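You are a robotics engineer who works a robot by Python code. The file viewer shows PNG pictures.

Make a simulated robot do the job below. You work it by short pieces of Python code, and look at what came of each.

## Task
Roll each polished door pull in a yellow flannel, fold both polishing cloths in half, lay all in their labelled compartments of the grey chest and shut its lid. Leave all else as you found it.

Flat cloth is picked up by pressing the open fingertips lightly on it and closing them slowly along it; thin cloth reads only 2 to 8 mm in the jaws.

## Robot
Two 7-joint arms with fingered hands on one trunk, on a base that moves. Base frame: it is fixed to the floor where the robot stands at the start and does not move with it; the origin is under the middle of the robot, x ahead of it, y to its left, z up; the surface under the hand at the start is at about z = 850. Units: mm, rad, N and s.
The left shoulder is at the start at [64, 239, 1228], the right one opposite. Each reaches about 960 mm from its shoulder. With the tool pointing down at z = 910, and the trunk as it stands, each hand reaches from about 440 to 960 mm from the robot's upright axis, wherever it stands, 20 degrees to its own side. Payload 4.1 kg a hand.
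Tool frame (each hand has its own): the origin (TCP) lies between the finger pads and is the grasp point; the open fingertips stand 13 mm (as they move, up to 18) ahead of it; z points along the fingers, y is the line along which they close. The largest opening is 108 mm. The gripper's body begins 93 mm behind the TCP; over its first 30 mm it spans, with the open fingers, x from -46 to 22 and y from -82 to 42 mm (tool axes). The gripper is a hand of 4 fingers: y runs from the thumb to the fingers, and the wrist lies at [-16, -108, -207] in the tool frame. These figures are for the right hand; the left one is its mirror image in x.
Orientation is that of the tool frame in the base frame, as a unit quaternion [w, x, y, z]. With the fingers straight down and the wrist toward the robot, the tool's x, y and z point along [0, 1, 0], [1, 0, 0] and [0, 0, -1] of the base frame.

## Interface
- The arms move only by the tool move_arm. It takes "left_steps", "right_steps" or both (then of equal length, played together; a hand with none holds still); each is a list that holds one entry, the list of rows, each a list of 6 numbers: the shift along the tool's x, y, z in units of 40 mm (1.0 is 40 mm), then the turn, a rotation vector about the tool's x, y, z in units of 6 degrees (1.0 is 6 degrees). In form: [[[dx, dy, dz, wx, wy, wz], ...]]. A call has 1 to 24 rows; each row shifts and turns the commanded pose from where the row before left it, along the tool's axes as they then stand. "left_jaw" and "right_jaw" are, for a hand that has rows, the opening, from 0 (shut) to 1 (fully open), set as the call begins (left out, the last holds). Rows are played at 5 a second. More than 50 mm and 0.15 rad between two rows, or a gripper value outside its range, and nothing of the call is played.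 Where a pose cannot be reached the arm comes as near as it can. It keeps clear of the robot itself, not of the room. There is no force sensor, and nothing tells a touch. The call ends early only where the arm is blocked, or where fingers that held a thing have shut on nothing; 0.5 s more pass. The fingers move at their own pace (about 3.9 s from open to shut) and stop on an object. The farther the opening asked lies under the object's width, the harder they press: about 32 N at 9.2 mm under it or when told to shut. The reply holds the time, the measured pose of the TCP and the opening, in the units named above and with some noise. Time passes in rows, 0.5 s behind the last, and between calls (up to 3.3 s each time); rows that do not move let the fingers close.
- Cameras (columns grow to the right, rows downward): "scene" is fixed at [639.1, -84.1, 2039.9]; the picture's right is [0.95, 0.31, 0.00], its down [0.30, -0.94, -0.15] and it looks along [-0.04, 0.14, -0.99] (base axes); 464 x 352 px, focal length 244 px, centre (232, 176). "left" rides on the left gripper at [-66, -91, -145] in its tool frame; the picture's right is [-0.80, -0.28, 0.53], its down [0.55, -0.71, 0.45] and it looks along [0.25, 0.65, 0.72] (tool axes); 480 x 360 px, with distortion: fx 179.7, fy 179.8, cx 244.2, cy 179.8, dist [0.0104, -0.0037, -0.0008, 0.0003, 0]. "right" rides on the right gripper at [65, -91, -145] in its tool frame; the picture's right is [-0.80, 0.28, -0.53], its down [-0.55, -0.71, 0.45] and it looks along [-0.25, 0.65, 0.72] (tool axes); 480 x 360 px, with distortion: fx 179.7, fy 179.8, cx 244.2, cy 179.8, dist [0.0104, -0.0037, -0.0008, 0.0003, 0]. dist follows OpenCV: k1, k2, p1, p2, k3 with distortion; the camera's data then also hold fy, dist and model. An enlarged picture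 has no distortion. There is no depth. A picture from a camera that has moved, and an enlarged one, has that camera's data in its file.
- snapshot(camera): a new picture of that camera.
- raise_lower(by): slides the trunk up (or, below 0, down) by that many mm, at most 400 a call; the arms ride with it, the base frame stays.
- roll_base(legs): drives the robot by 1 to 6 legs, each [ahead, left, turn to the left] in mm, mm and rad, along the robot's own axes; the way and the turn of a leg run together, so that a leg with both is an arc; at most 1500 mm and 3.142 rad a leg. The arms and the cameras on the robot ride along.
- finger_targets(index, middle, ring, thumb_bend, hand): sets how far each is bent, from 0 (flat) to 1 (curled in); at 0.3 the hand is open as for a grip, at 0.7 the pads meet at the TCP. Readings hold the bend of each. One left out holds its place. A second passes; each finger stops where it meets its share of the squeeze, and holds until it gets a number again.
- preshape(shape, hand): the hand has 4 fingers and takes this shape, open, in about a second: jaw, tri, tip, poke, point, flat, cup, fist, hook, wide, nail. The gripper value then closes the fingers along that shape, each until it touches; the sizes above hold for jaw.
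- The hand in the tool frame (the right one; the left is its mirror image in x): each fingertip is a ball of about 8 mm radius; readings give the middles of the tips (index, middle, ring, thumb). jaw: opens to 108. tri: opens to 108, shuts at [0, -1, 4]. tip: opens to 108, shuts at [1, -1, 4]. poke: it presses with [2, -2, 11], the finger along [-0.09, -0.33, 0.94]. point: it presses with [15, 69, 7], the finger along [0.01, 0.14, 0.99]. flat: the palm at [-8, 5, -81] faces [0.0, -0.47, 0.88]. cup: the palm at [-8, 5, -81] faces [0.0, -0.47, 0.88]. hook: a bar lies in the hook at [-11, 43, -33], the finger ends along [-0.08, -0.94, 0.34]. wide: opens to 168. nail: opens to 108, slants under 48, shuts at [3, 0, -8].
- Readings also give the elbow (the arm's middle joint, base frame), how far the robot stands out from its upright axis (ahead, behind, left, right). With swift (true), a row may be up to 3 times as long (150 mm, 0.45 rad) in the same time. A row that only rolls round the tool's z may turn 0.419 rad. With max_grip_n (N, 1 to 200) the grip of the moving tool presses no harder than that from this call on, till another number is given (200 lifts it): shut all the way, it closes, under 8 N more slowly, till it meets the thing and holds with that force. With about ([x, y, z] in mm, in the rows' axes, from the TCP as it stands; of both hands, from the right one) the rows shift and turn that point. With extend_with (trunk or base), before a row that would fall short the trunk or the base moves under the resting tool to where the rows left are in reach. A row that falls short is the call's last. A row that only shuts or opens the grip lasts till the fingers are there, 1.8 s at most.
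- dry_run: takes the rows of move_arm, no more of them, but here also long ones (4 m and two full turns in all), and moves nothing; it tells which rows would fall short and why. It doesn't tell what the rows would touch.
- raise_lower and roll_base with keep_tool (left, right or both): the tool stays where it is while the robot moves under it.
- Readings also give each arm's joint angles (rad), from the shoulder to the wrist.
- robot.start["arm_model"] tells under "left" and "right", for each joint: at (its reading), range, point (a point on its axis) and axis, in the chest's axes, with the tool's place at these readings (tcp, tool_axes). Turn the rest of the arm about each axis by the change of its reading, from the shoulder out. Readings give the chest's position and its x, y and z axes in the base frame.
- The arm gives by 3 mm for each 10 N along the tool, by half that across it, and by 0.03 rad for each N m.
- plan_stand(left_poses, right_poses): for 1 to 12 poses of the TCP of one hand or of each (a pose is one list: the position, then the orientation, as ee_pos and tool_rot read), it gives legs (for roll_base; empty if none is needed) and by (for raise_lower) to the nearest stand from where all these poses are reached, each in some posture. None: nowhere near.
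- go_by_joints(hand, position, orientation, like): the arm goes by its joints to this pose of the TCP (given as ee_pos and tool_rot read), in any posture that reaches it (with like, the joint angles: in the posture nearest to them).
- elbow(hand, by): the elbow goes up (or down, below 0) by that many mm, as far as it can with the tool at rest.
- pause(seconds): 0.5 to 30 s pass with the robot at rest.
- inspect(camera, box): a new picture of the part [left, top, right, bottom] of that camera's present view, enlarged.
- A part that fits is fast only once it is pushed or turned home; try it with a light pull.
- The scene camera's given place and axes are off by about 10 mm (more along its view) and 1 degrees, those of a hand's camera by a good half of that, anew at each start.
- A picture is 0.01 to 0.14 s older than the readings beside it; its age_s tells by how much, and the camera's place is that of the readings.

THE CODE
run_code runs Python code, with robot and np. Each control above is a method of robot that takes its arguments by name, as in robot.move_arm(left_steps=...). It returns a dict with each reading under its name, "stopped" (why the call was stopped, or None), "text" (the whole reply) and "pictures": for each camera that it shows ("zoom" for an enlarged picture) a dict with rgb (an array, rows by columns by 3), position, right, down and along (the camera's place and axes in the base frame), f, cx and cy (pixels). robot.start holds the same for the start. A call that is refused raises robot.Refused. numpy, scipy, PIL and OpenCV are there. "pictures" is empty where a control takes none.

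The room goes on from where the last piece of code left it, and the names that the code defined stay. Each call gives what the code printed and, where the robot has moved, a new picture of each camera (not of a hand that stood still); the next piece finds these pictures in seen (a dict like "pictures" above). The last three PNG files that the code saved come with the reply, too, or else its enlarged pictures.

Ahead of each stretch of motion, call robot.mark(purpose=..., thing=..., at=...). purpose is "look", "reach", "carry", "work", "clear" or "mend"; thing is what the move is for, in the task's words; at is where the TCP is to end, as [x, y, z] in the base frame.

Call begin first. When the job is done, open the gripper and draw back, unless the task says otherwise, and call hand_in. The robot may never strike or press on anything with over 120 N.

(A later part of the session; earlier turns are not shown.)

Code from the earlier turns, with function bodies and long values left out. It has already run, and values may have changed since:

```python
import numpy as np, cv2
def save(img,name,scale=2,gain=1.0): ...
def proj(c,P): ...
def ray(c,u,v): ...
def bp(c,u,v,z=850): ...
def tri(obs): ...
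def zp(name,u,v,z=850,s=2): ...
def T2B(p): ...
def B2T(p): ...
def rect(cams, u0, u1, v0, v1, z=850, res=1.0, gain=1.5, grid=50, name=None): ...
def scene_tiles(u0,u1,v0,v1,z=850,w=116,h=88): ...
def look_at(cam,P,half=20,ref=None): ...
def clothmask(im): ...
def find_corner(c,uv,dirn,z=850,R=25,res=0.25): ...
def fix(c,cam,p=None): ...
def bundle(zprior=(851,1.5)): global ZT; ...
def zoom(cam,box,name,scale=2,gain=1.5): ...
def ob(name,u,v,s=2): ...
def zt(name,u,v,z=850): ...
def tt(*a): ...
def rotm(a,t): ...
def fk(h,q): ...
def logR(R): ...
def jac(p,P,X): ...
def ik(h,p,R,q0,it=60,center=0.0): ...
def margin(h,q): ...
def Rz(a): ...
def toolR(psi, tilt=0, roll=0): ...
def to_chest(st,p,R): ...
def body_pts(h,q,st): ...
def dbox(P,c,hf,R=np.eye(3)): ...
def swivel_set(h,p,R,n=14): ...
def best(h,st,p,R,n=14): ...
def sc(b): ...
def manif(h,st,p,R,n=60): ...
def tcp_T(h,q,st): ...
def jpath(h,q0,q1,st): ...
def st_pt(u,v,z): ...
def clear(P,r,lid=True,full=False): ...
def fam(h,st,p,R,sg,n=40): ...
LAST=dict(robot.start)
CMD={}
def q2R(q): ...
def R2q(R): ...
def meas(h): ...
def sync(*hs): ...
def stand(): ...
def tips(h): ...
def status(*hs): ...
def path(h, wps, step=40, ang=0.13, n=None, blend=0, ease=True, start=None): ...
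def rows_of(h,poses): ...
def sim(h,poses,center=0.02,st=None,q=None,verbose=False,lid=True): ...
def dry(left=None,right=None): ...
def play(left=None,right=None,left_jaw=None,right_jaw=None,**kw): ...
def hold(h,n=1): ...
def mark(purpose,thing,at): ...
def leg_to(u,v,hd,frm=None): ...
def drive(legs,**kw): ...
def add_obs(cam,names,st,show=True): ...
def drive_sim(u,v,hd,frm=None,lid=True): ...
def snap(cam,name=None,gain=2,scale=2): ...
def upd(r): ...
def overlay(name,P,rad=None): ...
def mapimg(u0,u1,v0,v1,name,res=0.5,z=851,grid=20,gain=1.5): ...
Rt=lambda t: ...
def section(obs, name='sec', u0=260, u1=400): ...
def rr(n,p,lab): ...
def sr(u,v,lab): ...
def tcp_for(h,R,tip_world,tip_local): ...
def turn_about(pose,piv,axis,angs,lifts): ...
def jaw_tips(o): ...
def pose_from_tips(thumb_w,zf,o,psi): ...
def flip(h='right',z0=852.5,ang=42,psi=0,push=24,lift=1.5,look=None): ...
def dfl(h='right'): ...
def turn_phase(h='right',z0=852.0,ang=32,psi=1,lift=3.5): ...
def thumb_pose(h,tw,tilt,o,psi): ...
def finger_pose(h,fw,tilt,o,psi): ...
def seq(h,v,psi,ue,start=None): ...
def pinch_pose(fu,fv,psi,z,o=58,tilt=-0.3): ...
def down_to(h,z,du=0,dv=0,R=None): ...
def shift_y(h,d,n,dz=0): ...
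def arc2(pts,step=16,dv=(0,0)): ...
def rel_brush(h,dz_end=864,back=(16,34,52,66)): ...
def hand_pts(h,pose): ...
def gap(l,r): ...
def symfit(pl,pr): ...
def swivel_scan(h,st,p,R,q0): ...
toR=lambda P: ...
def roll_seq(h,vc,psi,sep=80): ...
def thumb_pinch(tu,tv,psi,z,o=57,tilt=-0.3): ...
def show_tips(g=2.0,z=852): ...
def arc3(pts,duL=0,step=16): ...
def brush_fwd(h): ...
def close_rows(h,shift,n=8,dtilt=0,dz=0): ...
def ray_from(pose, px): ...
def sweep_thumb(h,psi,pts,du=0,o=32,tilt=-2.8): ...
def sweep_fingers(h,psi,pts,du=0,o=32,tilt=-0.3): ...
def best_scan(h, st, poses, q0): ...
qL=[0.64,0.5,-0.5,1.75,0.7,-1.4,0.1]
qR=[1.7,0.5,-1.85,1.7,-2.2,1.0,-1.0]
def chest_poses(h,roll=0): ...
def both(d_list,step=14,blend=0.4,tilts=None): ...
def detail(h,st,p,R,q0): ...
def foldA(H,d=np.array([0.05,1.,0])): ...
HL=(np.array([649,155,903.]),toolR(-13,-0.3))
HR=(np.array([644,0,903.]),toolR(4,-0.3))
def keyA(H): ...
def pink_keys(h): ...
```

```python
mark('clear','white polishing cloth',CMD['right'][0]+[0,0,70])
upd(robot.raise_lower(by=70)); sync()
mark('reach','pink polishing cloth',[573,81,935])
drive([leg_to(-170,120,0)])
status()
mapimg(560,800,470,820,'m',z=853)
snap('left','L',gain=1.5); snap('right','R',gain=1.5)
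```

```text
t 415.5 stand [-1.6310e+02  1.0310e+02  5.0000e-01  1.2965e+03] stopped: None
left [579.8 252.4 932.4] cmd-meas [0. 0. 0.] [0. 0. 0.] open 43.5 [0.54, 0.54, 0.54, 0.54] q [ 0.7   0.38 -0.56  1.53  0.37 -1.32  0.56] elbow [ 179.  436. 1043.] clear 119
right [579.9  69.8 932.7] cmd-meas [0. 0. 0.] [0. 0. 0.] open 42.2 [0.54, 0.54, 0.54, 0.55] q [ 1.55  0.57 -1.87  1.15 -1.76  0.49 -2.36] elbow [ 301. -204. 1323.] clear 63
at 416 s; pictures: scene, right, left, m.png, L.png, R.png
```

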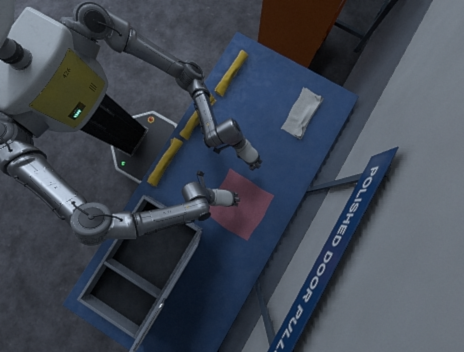

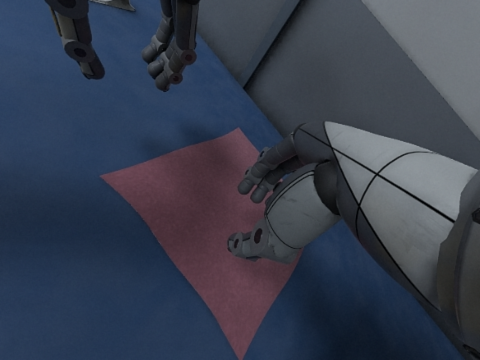

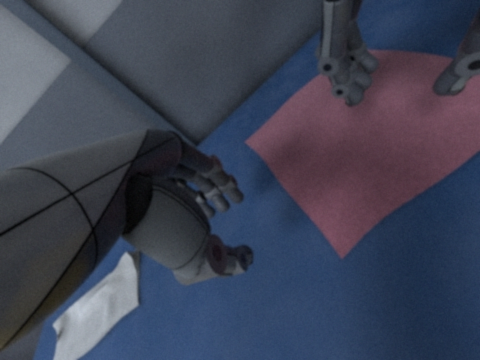

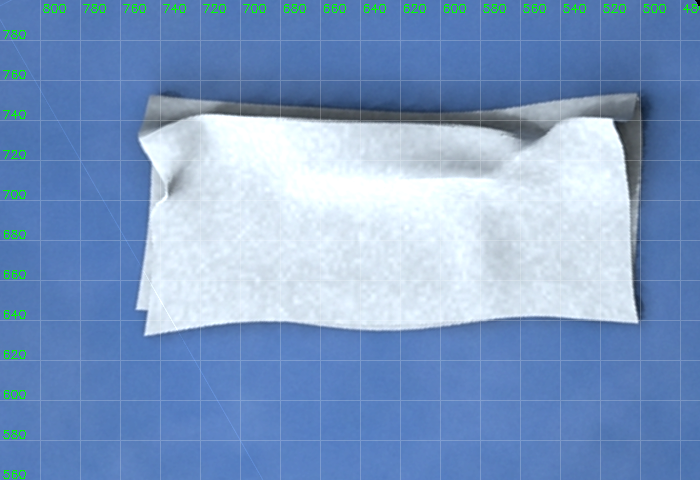

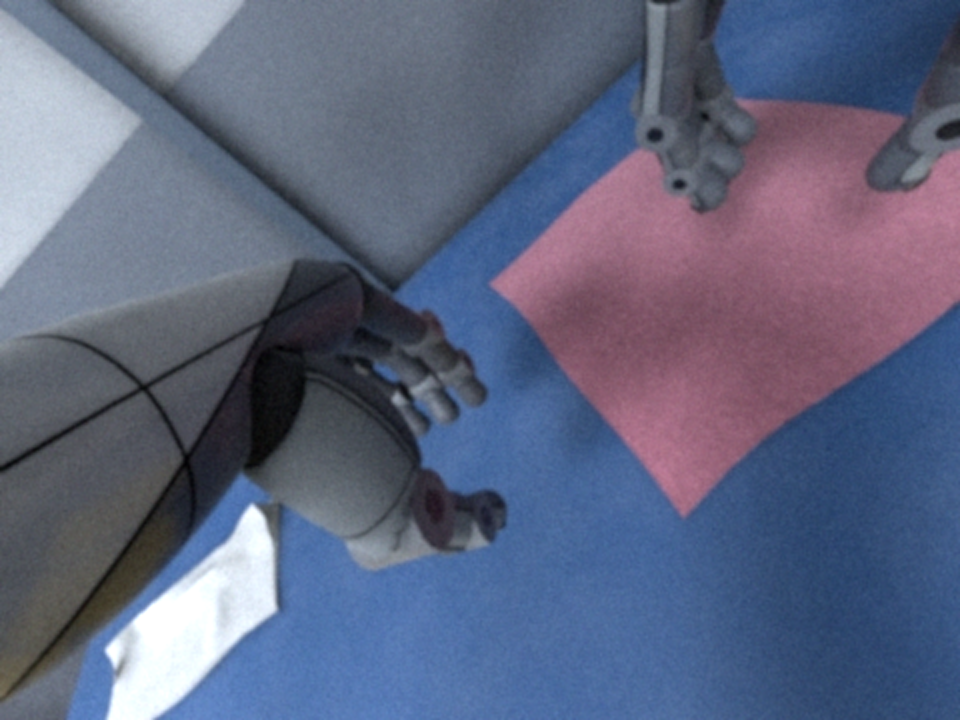

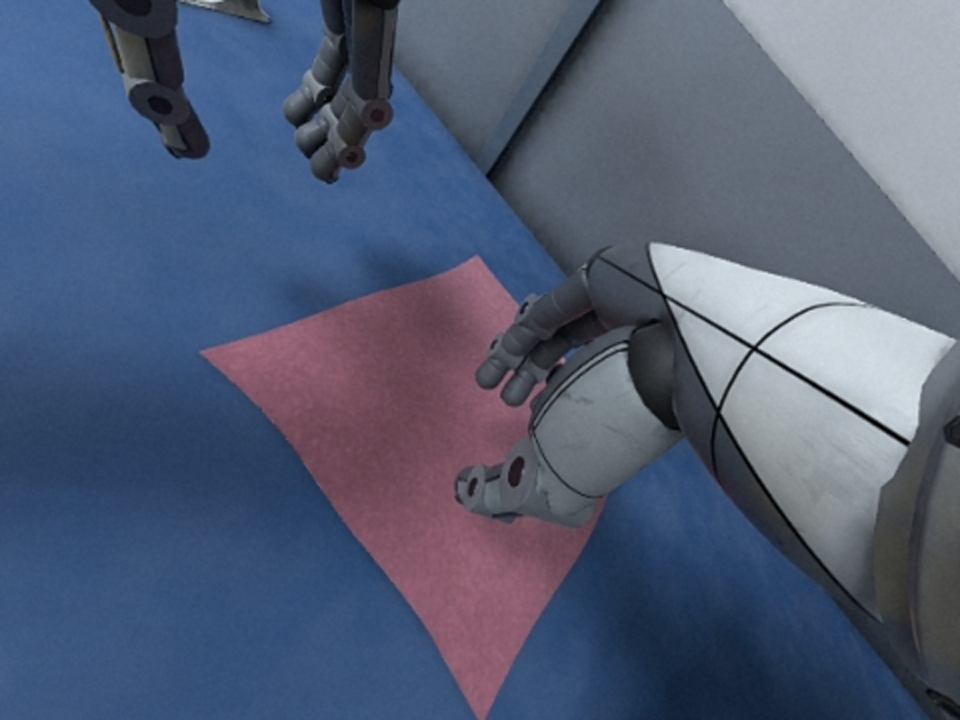

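```python
print(zt('R',202,353,851),zt('R',480,257,851),zt('L',685,516,851))
RL=toolR(-10,-0.8); RR=toolR(8,-0.8)
mark('reach','pink polishing cloth',[560,-8,861])
l=path('left',[(np.array([565,150,880.]),RL),(np.array([565,150,867.]),RL),(np.array([565,150,861.]),RL)],step=22,blend=0.3)
r=path('right',[(np.array([560,-8,880.]),RR),(np.array([560,-8,867.]),RR),(np.array([560,-8,861.]),RR)],n=len(l),blend=0.3)
print(gap(l,r)); sim('right',r,center=0)
play(left=l,right=r,left_jaw=0.37,right_jaw=0.37)
print(dfl('left'),dfl('right'))
mark('work','pink polishing cloth: slide it clear of the lid',[470,-8,861])
l,r=both([(-90,0,0)],step=14)
play(left=l,right=r)
status()
mapimg(380,720,-120,260,'m',z=851)
```

```text
[520.2 199.1 851. ] [774.1 188.7 851. ] [520.5 198.6 851. ]
[61. 53. 45. 37. 29. 20. 15. 15.]
right sim rows 8 err 0.001 min clear 55.0 min margin 0.64 q end [ 1.46  0.61 -1.93  1.23 -2.14  0.56 -1.82]
[-0.6 -1.5  2.2] [-1.3 -1.4  2.7]
t 419.7 stand [-1.6500e+02  1.0140e+02  5.0000e-01  1.2973e+03] stopped: None
left [474.9 148.5 863.5] cmd-meas [ 0.1  1.5 -2.5] [-0.   0.2 -0.1] open 40.7 [0.55, 0.55, 0.55, 0.55] q [ 0.53  0.27 -0.78  1.68  0.11 -1.34  0.79] elbow [121. 405. 986.] clear 83
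right [469.9  -8.8 864.2] cmd-meas [ 0.1  0.8 -3.2] [0.  0.1 0. ] open 39.5 [0.55, 0.55, 0.55, 0.56] q [ 1.44  0.73 -1.85  1.64 -2.45  0.8  -1.52] elbow [ 281. -270. 1301.] clear 91
at 420 s; pictures: scene, right, left, m.png
```

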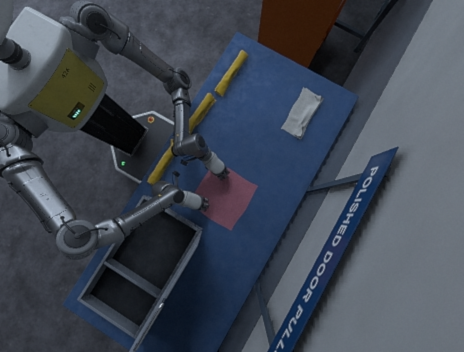

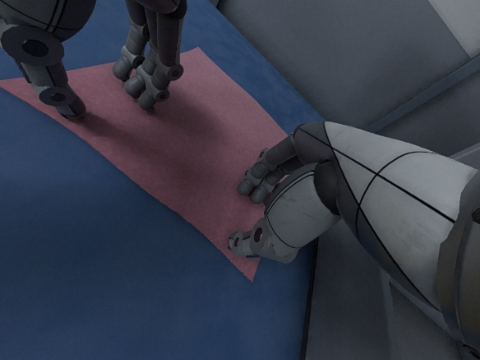

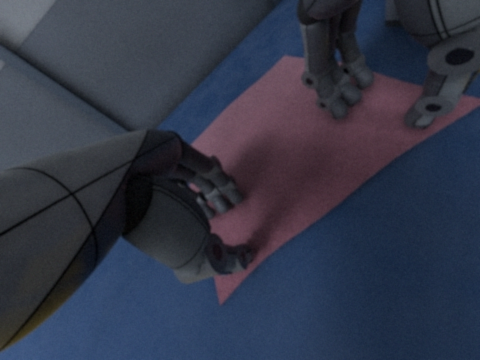

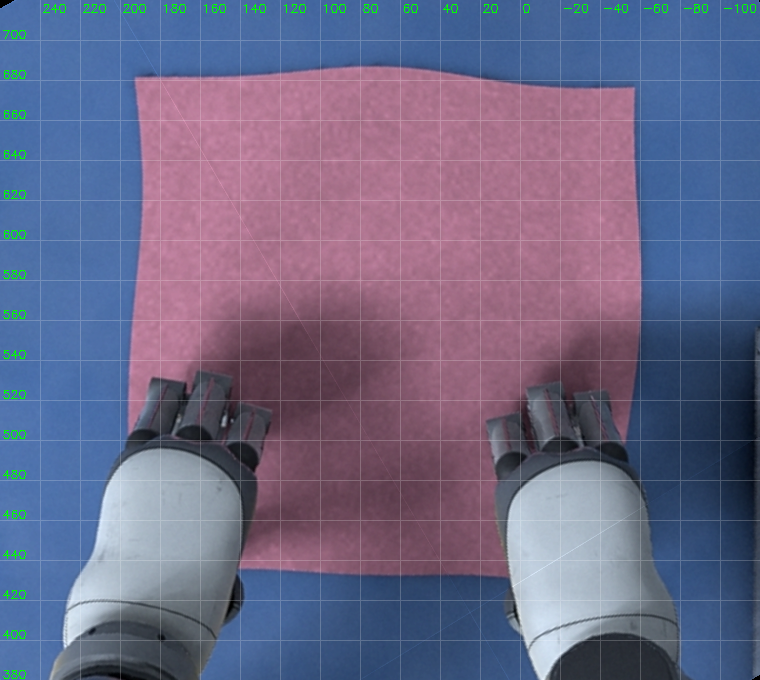

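```python
RL=toolR(-10,-0.5); RR=toolR(8,-0.5)
mark('reach','pink polishing cloth, middle line',[554,-11,859])
def hop(h,u,v,R,z=859,top=880):
    p=CMD[h][0]
    return [(p+[2,0,10],R),(p+[14,0,top-p[2]],R),(np.array([u-12,v,top]),R),(np.array([u,v,z+10]),R),(np.array([u,v,z]),R)]
l=path('left',hop('left',559.5,147,RL),n=9,blend=0.2); r=path('right',hop('right',554.5,-11,RR),n=9,blend=0.2)
print(gap(l,r)); sim('right',r,center=0)
play(left=l,right=r)
print(dfl('left'),dfl('right'))
for h in('left','right'): print(h,tips(h).round(1).tolist())
if max(dfl('left')[2],dfl('right')[2])<5.8:
    mark('work','pink polishing cloth: pinch its middle line',CMD['right'][0])
    play(left=close_rows('left',0,6,dtilt=-1.5),right=close_rows('right',0,6,dtilt=-1.5),left_jaw=0.14,right_jaw=0.14,max_grip_n=7.5)
    print(LAST['left_opening'],LAST['right_opening'],dfl('left'),dfl('right'))
zoom('right',[30,50,270,230],'Rz',gain=2.0)
zoom('left',[200,50,440,230],'Lz',gain=2.0)
mapimg(380,720,-120,260,'m',z=851)
```

```text
[15. 15. 15. 15. 15. 15. 15. 15. 15.]
right sim rows 9 err 0.001 min clear 56.0 min margin 0.44 q end [ 1.45  0.62 -1.91  1.24 -2.15  0.57 -1.83]
[-0.4 -0.5  3.8] [-0.9 -0.4  4.5]
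left [[585.7, 132.6, 859.9], [588.1, 152.2, 859.6], [590.9, 168.9, 861.6], [532.5, 153.6, 859.0]]
right [[579.5, 2.2, 859.7], [582.8, -17.0, 860.2], [585.3, -35.1, 862.5], [526.8, -17.6, 860.4]]
12.6 12.0 [-0.2 -1.2  3.1] [ 0.1 -0.4  3.6]
at 424 s; pictures: scene, right, left, Rz.png, Lz.png, m.png
```

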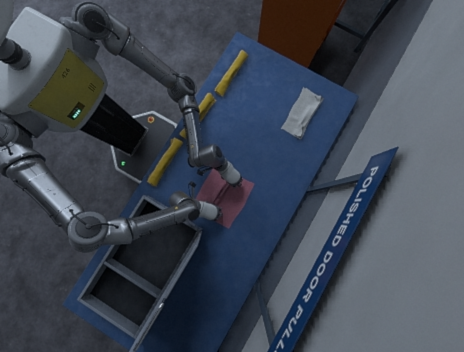

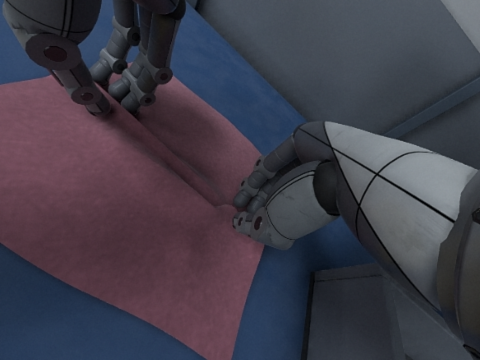

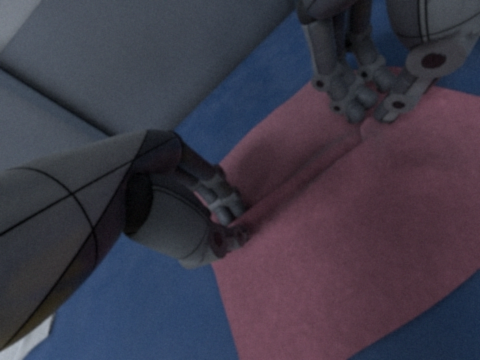

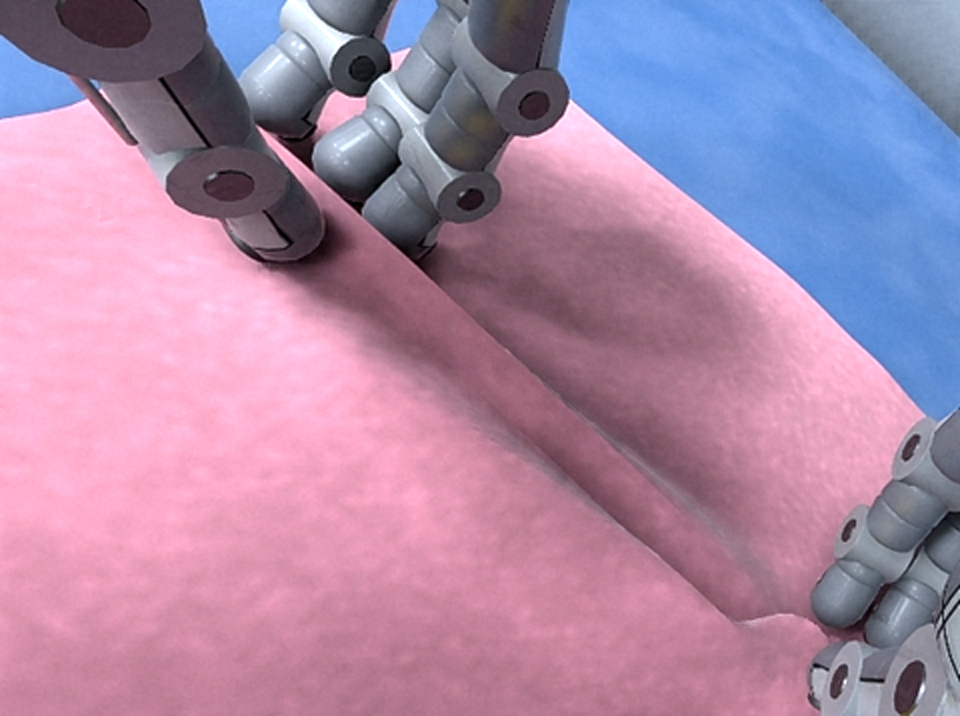

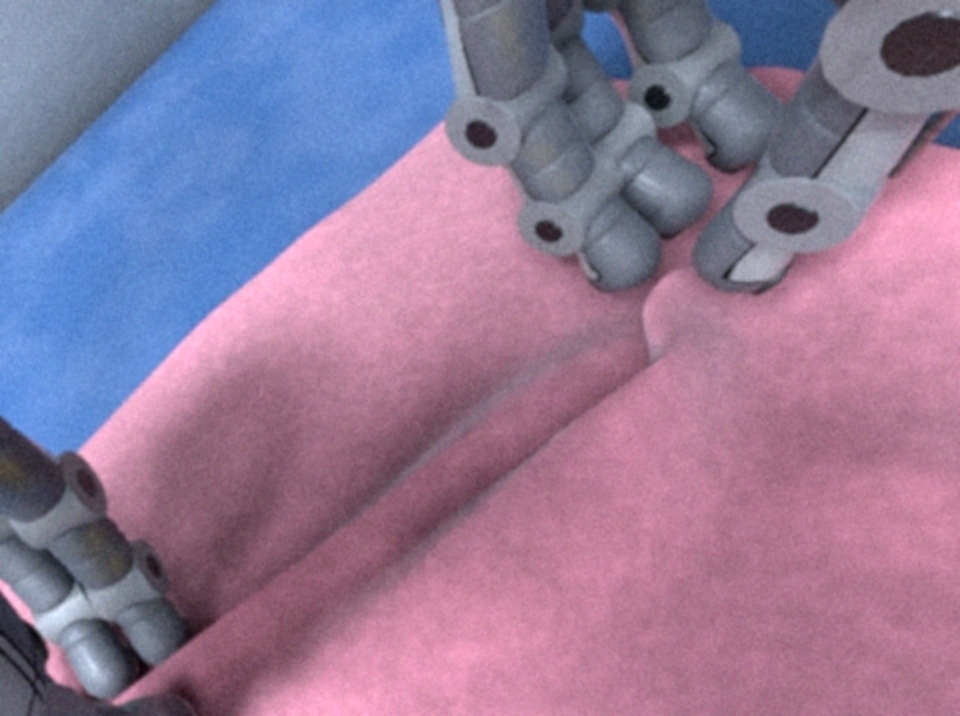

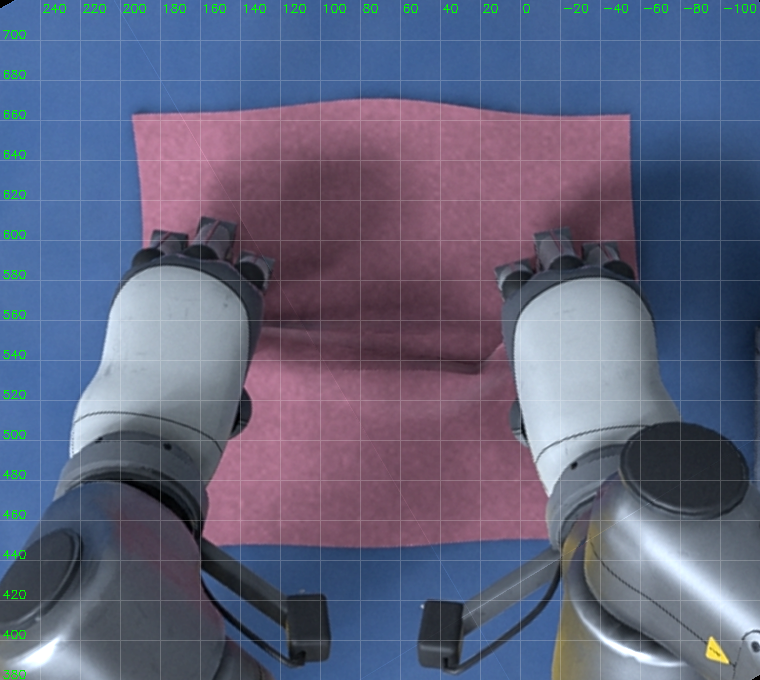

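```python
status()
```

```text
t 424.2 stand [-1.6510e+02  1.0130e+02  5.0000e-01  1.2969e+03] stopped: None
left [559.3 145.8 862.1] cmd-meas [ 0.2  1.2 -3.1] [-0.1  0.1  0.1] open 12.6 [0.68, 0.67, 0.7, 0.65] q [ 0.69  0.23 -0.76  1.38  0.19 -1.18  0.74] elbow [ 172.  379. 1022.] clear 99
right [554.6 -11.4 862.6] cmd-meas [-0.1  0.4 -3.6] [-0.2 -0.   0. ] open 12.0 [0.68, 0.67, 0.69, 0.66] q [ 1.46  0.64 -1.9   1.29 -2.24  0.59 -1.74] elbow [ 292. -238. 1296.] clear 64
at 424 s; pictures: none, as the robot has not moved
```

```python
snap('left',gain=1.5); snap('right',gain=1.5); snap('scene',gain=1.5)
print(tips('left'),tips('right'))
```

```text
[[568.52512268 136.064687   858.5858158 ]
 [573.83887689 153.90940309 858.59694005]
 [571.82580736 171.12444441 861.24267314]
 [547.21685329 147.27351963 859.34721359]] [[565.02043883  -1.82639112 859.83084587]
 [568.85684697 -18.95792636 859.02930198]
 [567.70189653 -36.69679437 861.75302212]
 [545.40469817 -11.13231073 859.88162642]]
at 424 s; pictures: left.png, right.png, scene.png
```

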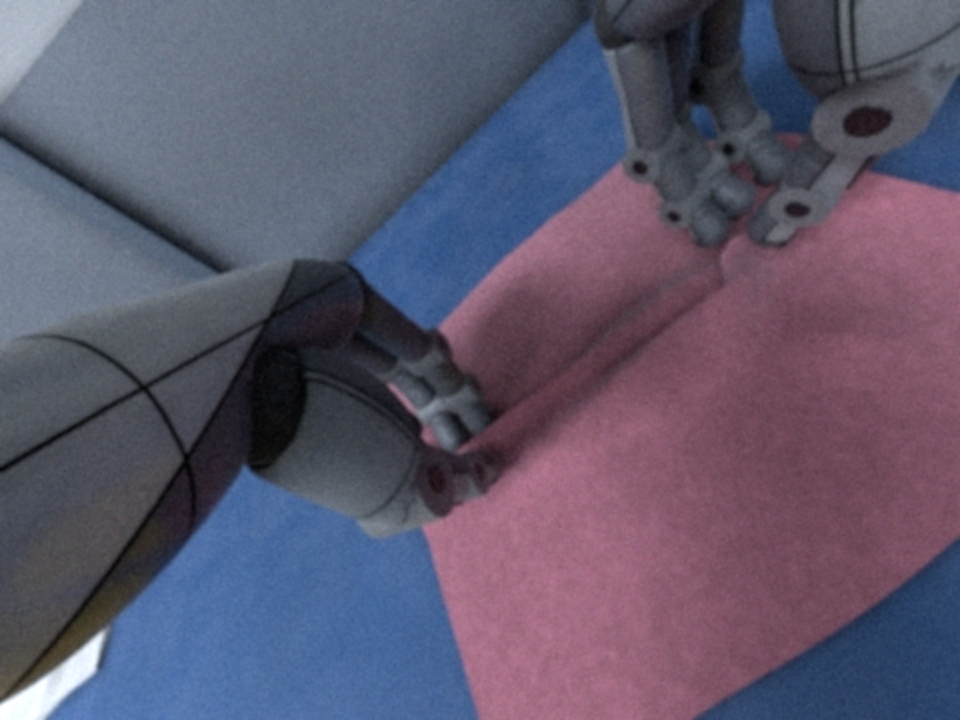

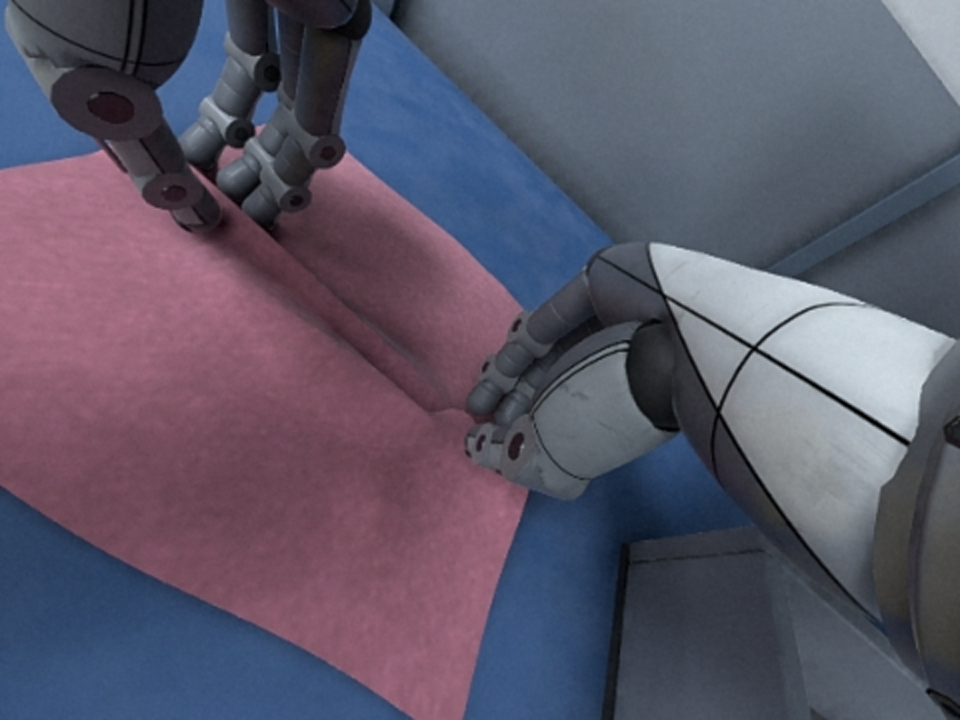

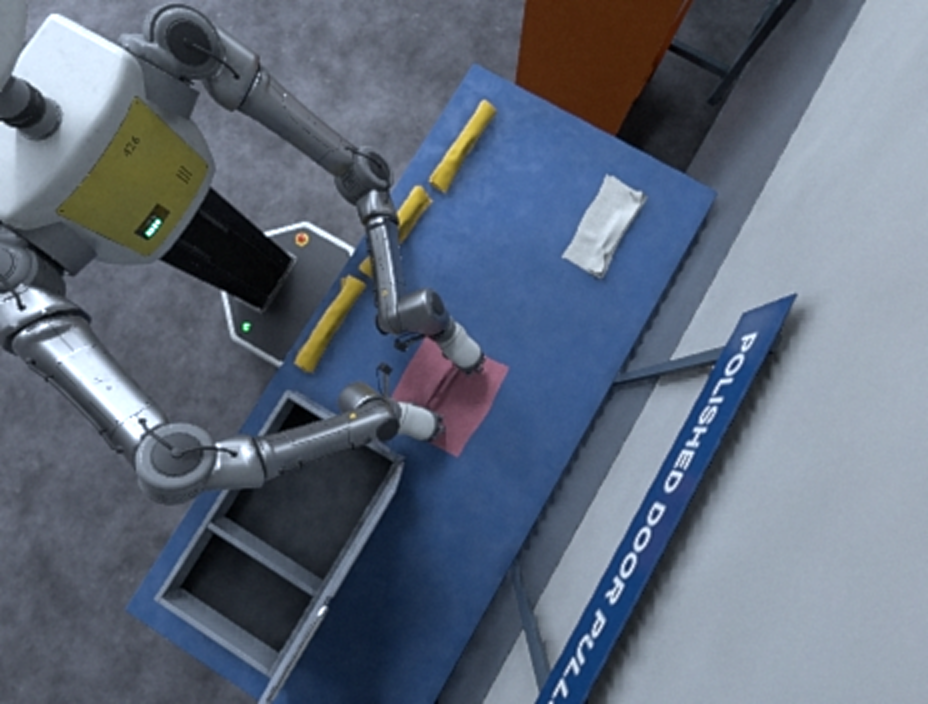

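```python
mark('work','pink polishing cloth',CMD['left'][0])
play(left=hold('left',4),right=hold('right',4),left_jaw=0,right_jaw=0,max_grip_n=7.5)
status()
zoom('left',(310,70,430,160),'zl');zoom('right',(50,60,170,150),'zr')
```

```text
t 425.6 stand [-1.6500e+02  1.0130e+02  5.0000e-01  1.2969e+03] stopped: None
left [559.7 145.7 862. ] cmd-meas [-0.2  1.3 -3. ] [-0.1  0.1  0.1] open 6.3 [0.7, 0.7, 0.7, 0.68] q [ 0.69  0.23 -0.75  1.38  0.19 -1.17  0.74] elbow [ 172.  379. 1022.] clear 99
right [554.4 -11.1 862.6] cmd-meas [ 0.1  0.1 -3.6] [-0.3 -0.   0. ] open 6.1 [0.7, 0.7, 0.7, 0.68] q [ 1.46  0.64 -1.9   1.29 -2.24  0.59 -1.74] elbow [ 292. -238. 1296.] clear 64
at 426 s; pictures: scene, right, left, zl.png, zr.png
```

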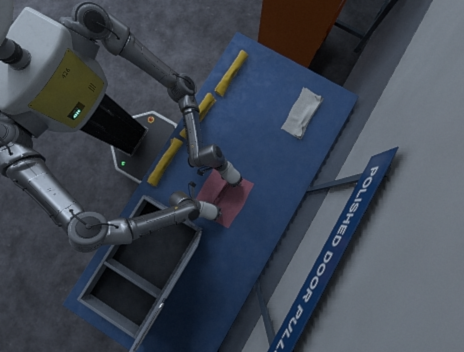

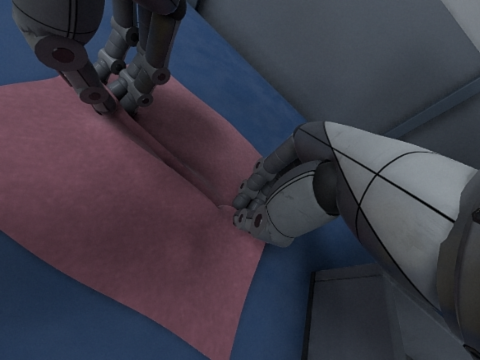

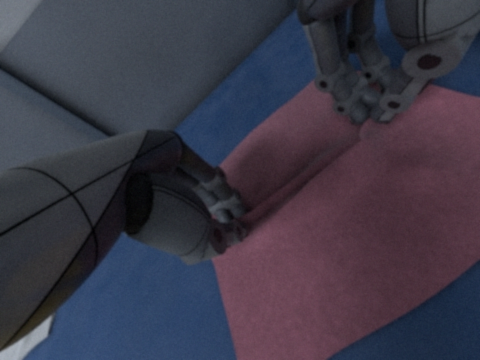

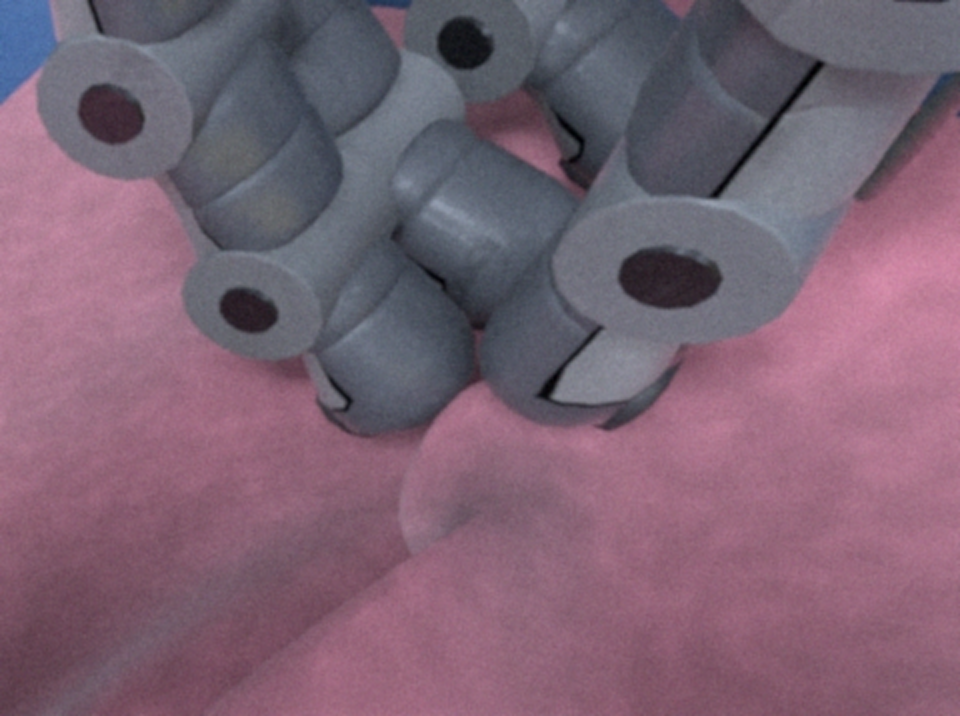

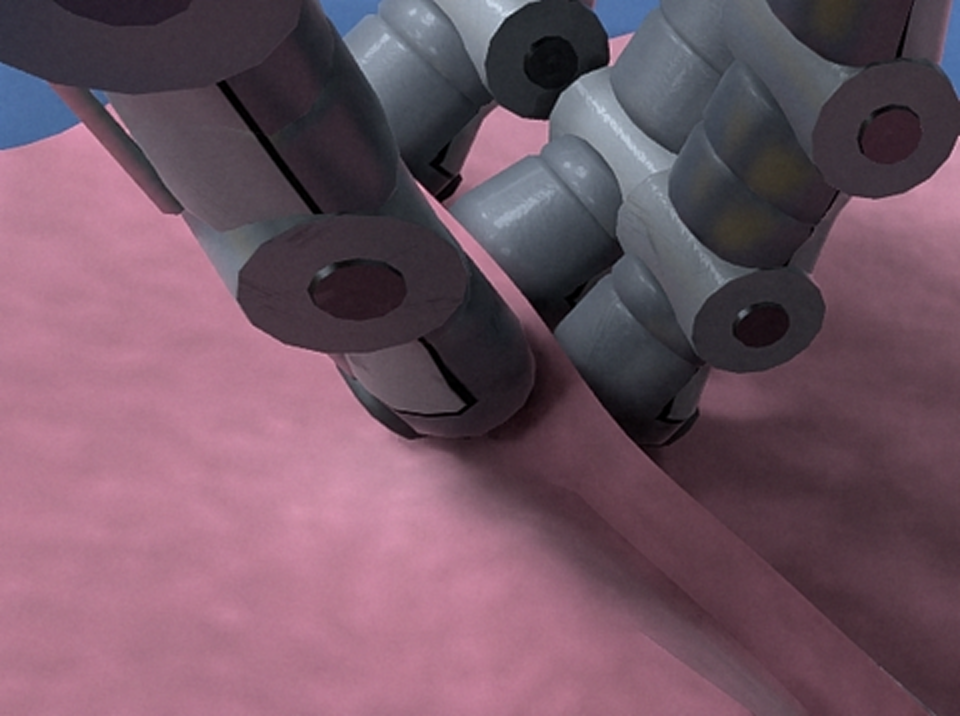

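```python
zoom('right',(200,170,290,238),'zr',gain=2.0);zoom('left',(335,95,395,140),'zl',gain=1.8)
r=robot.snapshot(camera='scene'); print({k:v for k,v in r.items() if 'open' in k or 'bend' in k})
print(LAST.keys())
```

```text
{}
dict_keys(['stopped', 'text', 't', 'left_ee_pos', 'left_tool_rot', 'left_opening', 'left_shape', 'left_bend', 'left_fingertips', 'left_joint angles', 'left_elbow', 'right_ee_pos', 'right_tool_rot', 'right_opening', 'right_shape', 'right_bend', 'right_fingertips', 'right_joint angles', 'right_elbow', 'trunk travel left (down, up)', 'robot x, y, heading', 'stands out', 'chest position', 'chest axes', 'pictures', 'arm_model', "right joints allow a turn about the tool's z of", "left joints allow a turn about the tool's z of", 'stopped in row 3 (left hand)', 'stopped in row 5 (left hand)'])
at 426 s; pictures: zr.png, zl.png
```

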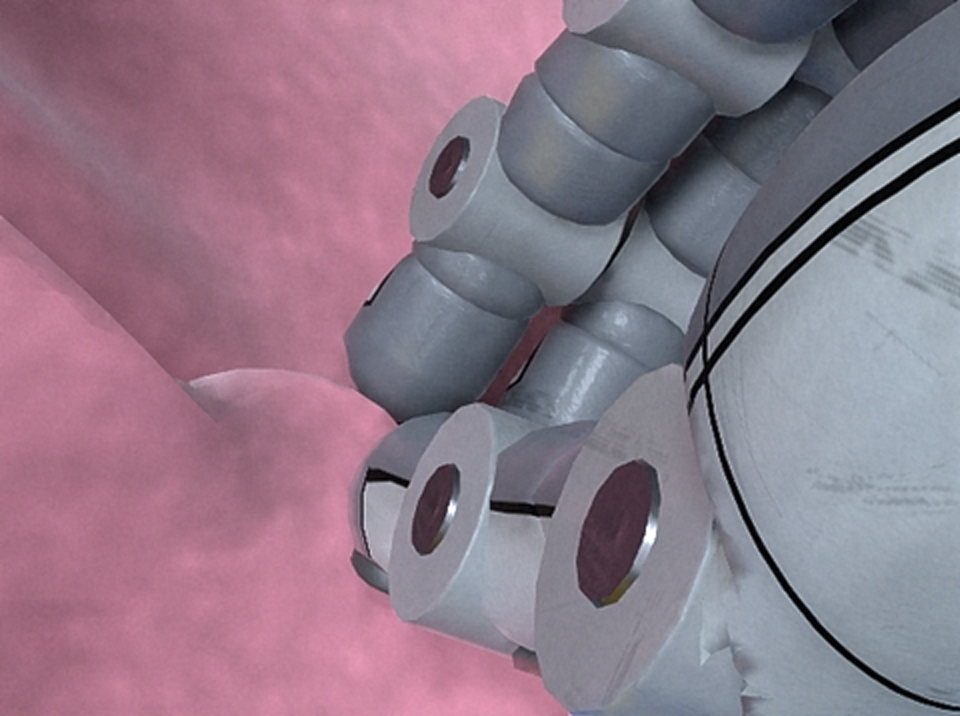

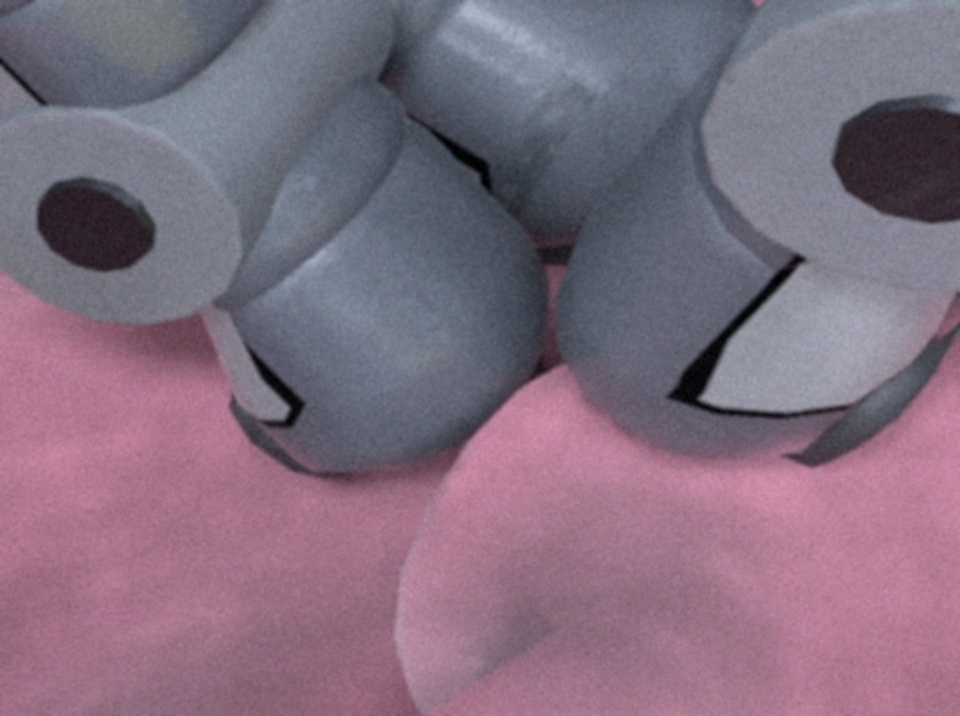

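```python
l,r=both([(0,0,16)],step=8)
mark('work','pink polishing cloth',l[-1][0])
play(left=l,right=r)
status()
zoom('right',(180,150,300,240),'zr',gain=2.0);zoom('left',(310,70,430,160),'zl',gain=1.8)
```

```text
t 426.5 stand [-1.6380e+02  1.0130e+02  5.0000e-01  1.2968e+03] stopped: None
left [559.6 146.3 876.2] cmd-meas [-0.1  0.7 -1.2] [-0.1 -0.   0.1] open 5.9 [0.7, 0.7, 0.71, 0.68] q [ 0.7   0.24 -0.74  1.42  0.21 -1.21  0.74] elbow [ 175.  381. 1025.] clear 102
right [554.1 -11.8 875.6] cmd-meas [ 0.4  0.8 -0.6] [-0.1 -0.2  0. ] open 2.3 [0.7, 0.71, 0.71, 0.72] q [ 1.48  0.66 -1.9   1.32 -2.22  0.6  -1.75] elbow [ 291. -242. 1307.] clear 65
at 427 s; pictures: scene, right, left, zr.png, zl.png
```

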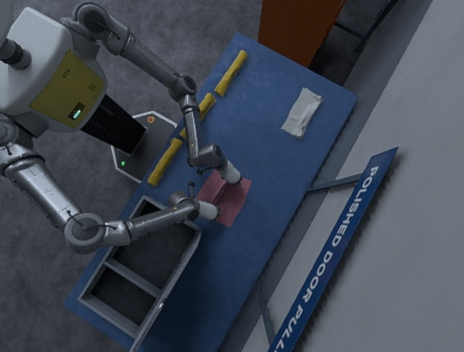

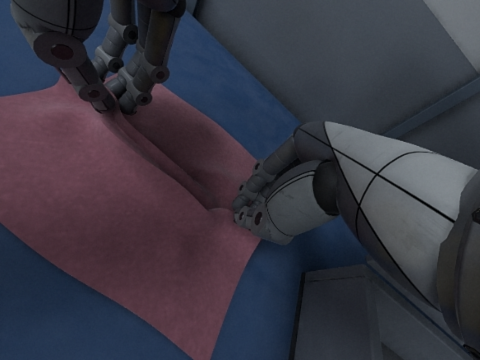

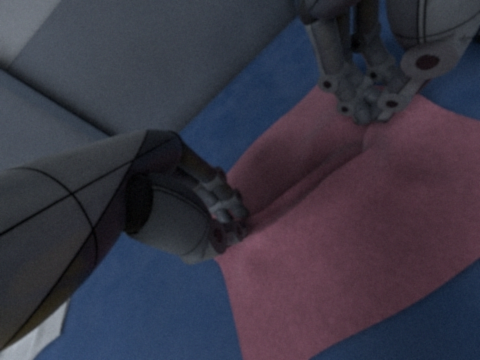

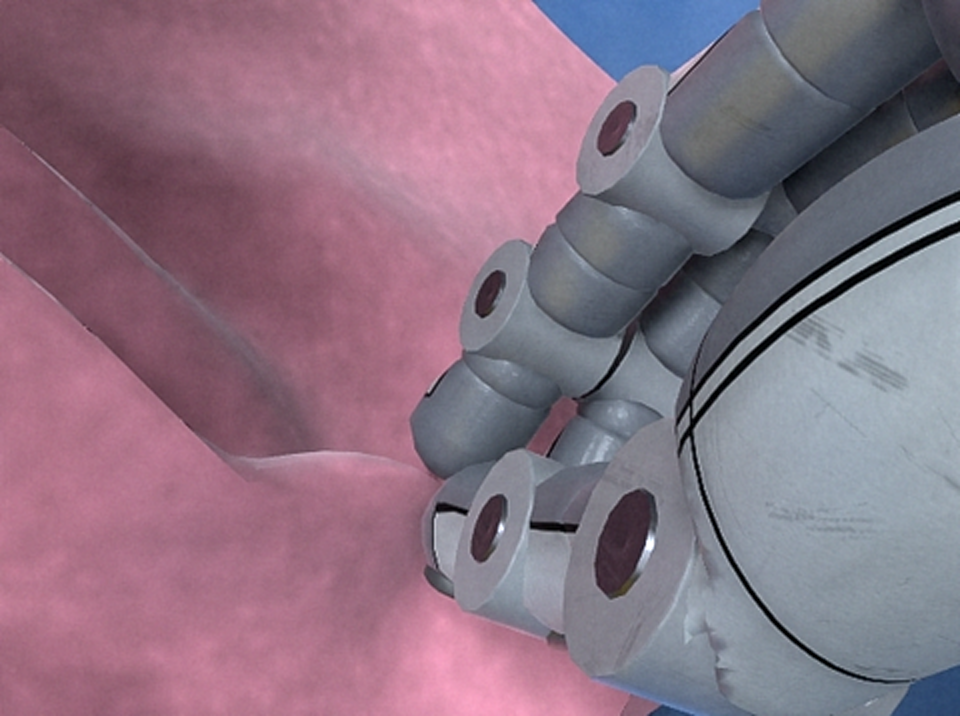

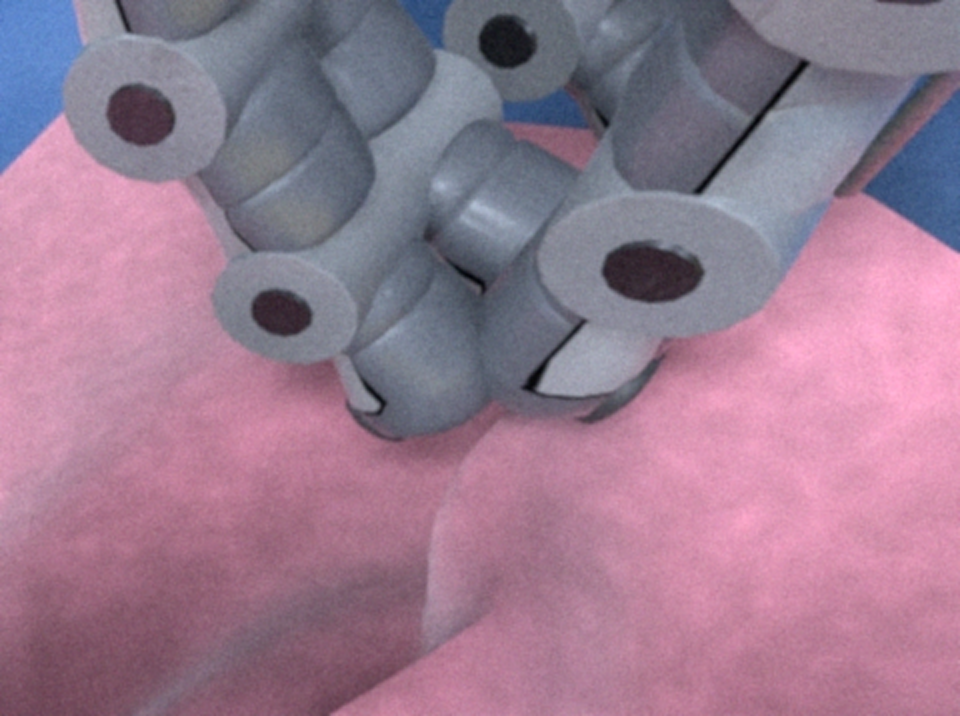

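```python
l,r=both([(-4,2,24)],step=9)
mark('work','pink polishing cloth',l[-1][0])
play(left=l,right=r)
status()
zoom('right',(150,130,330,265),'zr',gain=2.0);zoom('left',(280,50,460,185),'zl',gain=1.8)
```

```text
STOPPED stopped in row 3 (right hand): the held thing left the tool; the commanded pose is now the measured one
t 428.0 stand [-1.6360e+02  1.0130e+02  5.0000e-01  1.2968e+03] stopped: stopped in row 3 (right hand): the held thing left the tool; the commanded pose is now the measured one
left [557.1 148.  890.8] cmd-meas [0. 0. 0.] [0. 0. 0.] open 5.9 [0.7, 0.7, 0.71, 0.68] q [ 0.7   0.25 -0.73  1.46  0.21 -1.25  0.74] elbow [ 177.  384. 1027.] clear 103
right [552.  -10.1 890.3] cmd-meas [0. 0. 0.] [0. 0. 0.] open 0.0 [0.7, 0.71, 0.71, 0.7] q [ 1.51  0.68 -1.9   1.36 -2.21  0.62 -1.75] elbow [ 291. -245. 1318.] clear 69
at 428 s; pictures: scene, right, left, zr.png, zl.png
```

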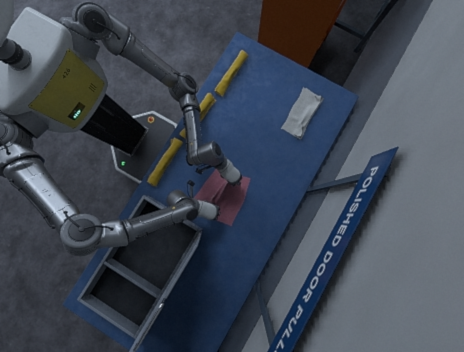

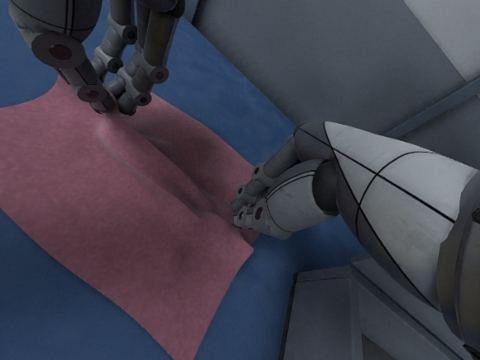

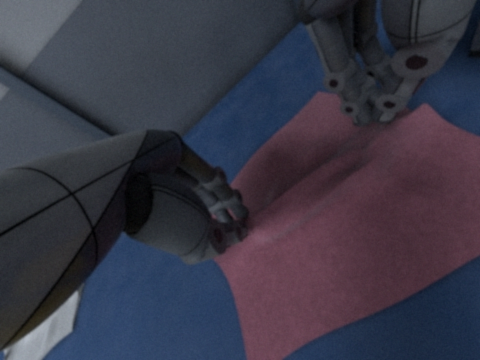

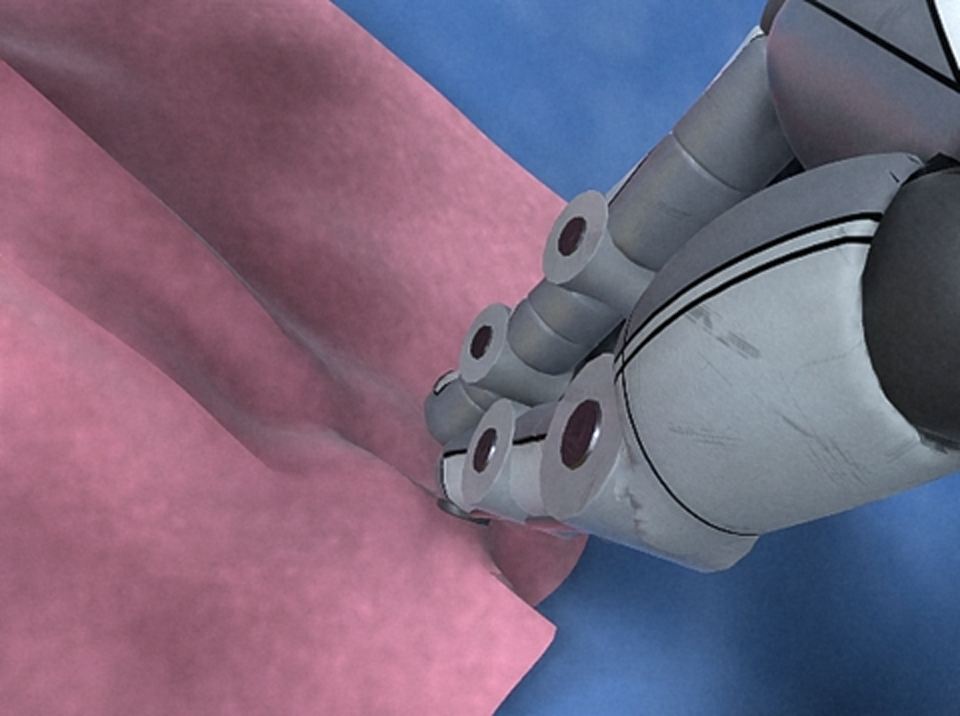

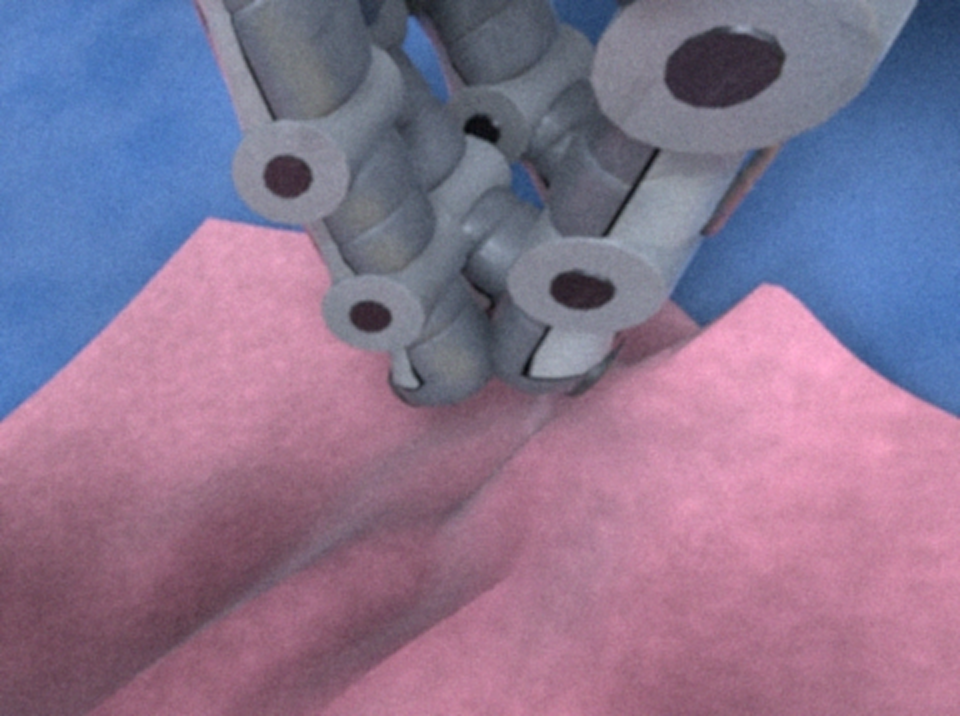

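```python
snap('left',gain=1.7); snap('right',gain=1.7)
mapimg(420,700,-110,230,'m',res=0.4)
```

```text
at 431 s; pictures: left.png, right.png, m.png
```

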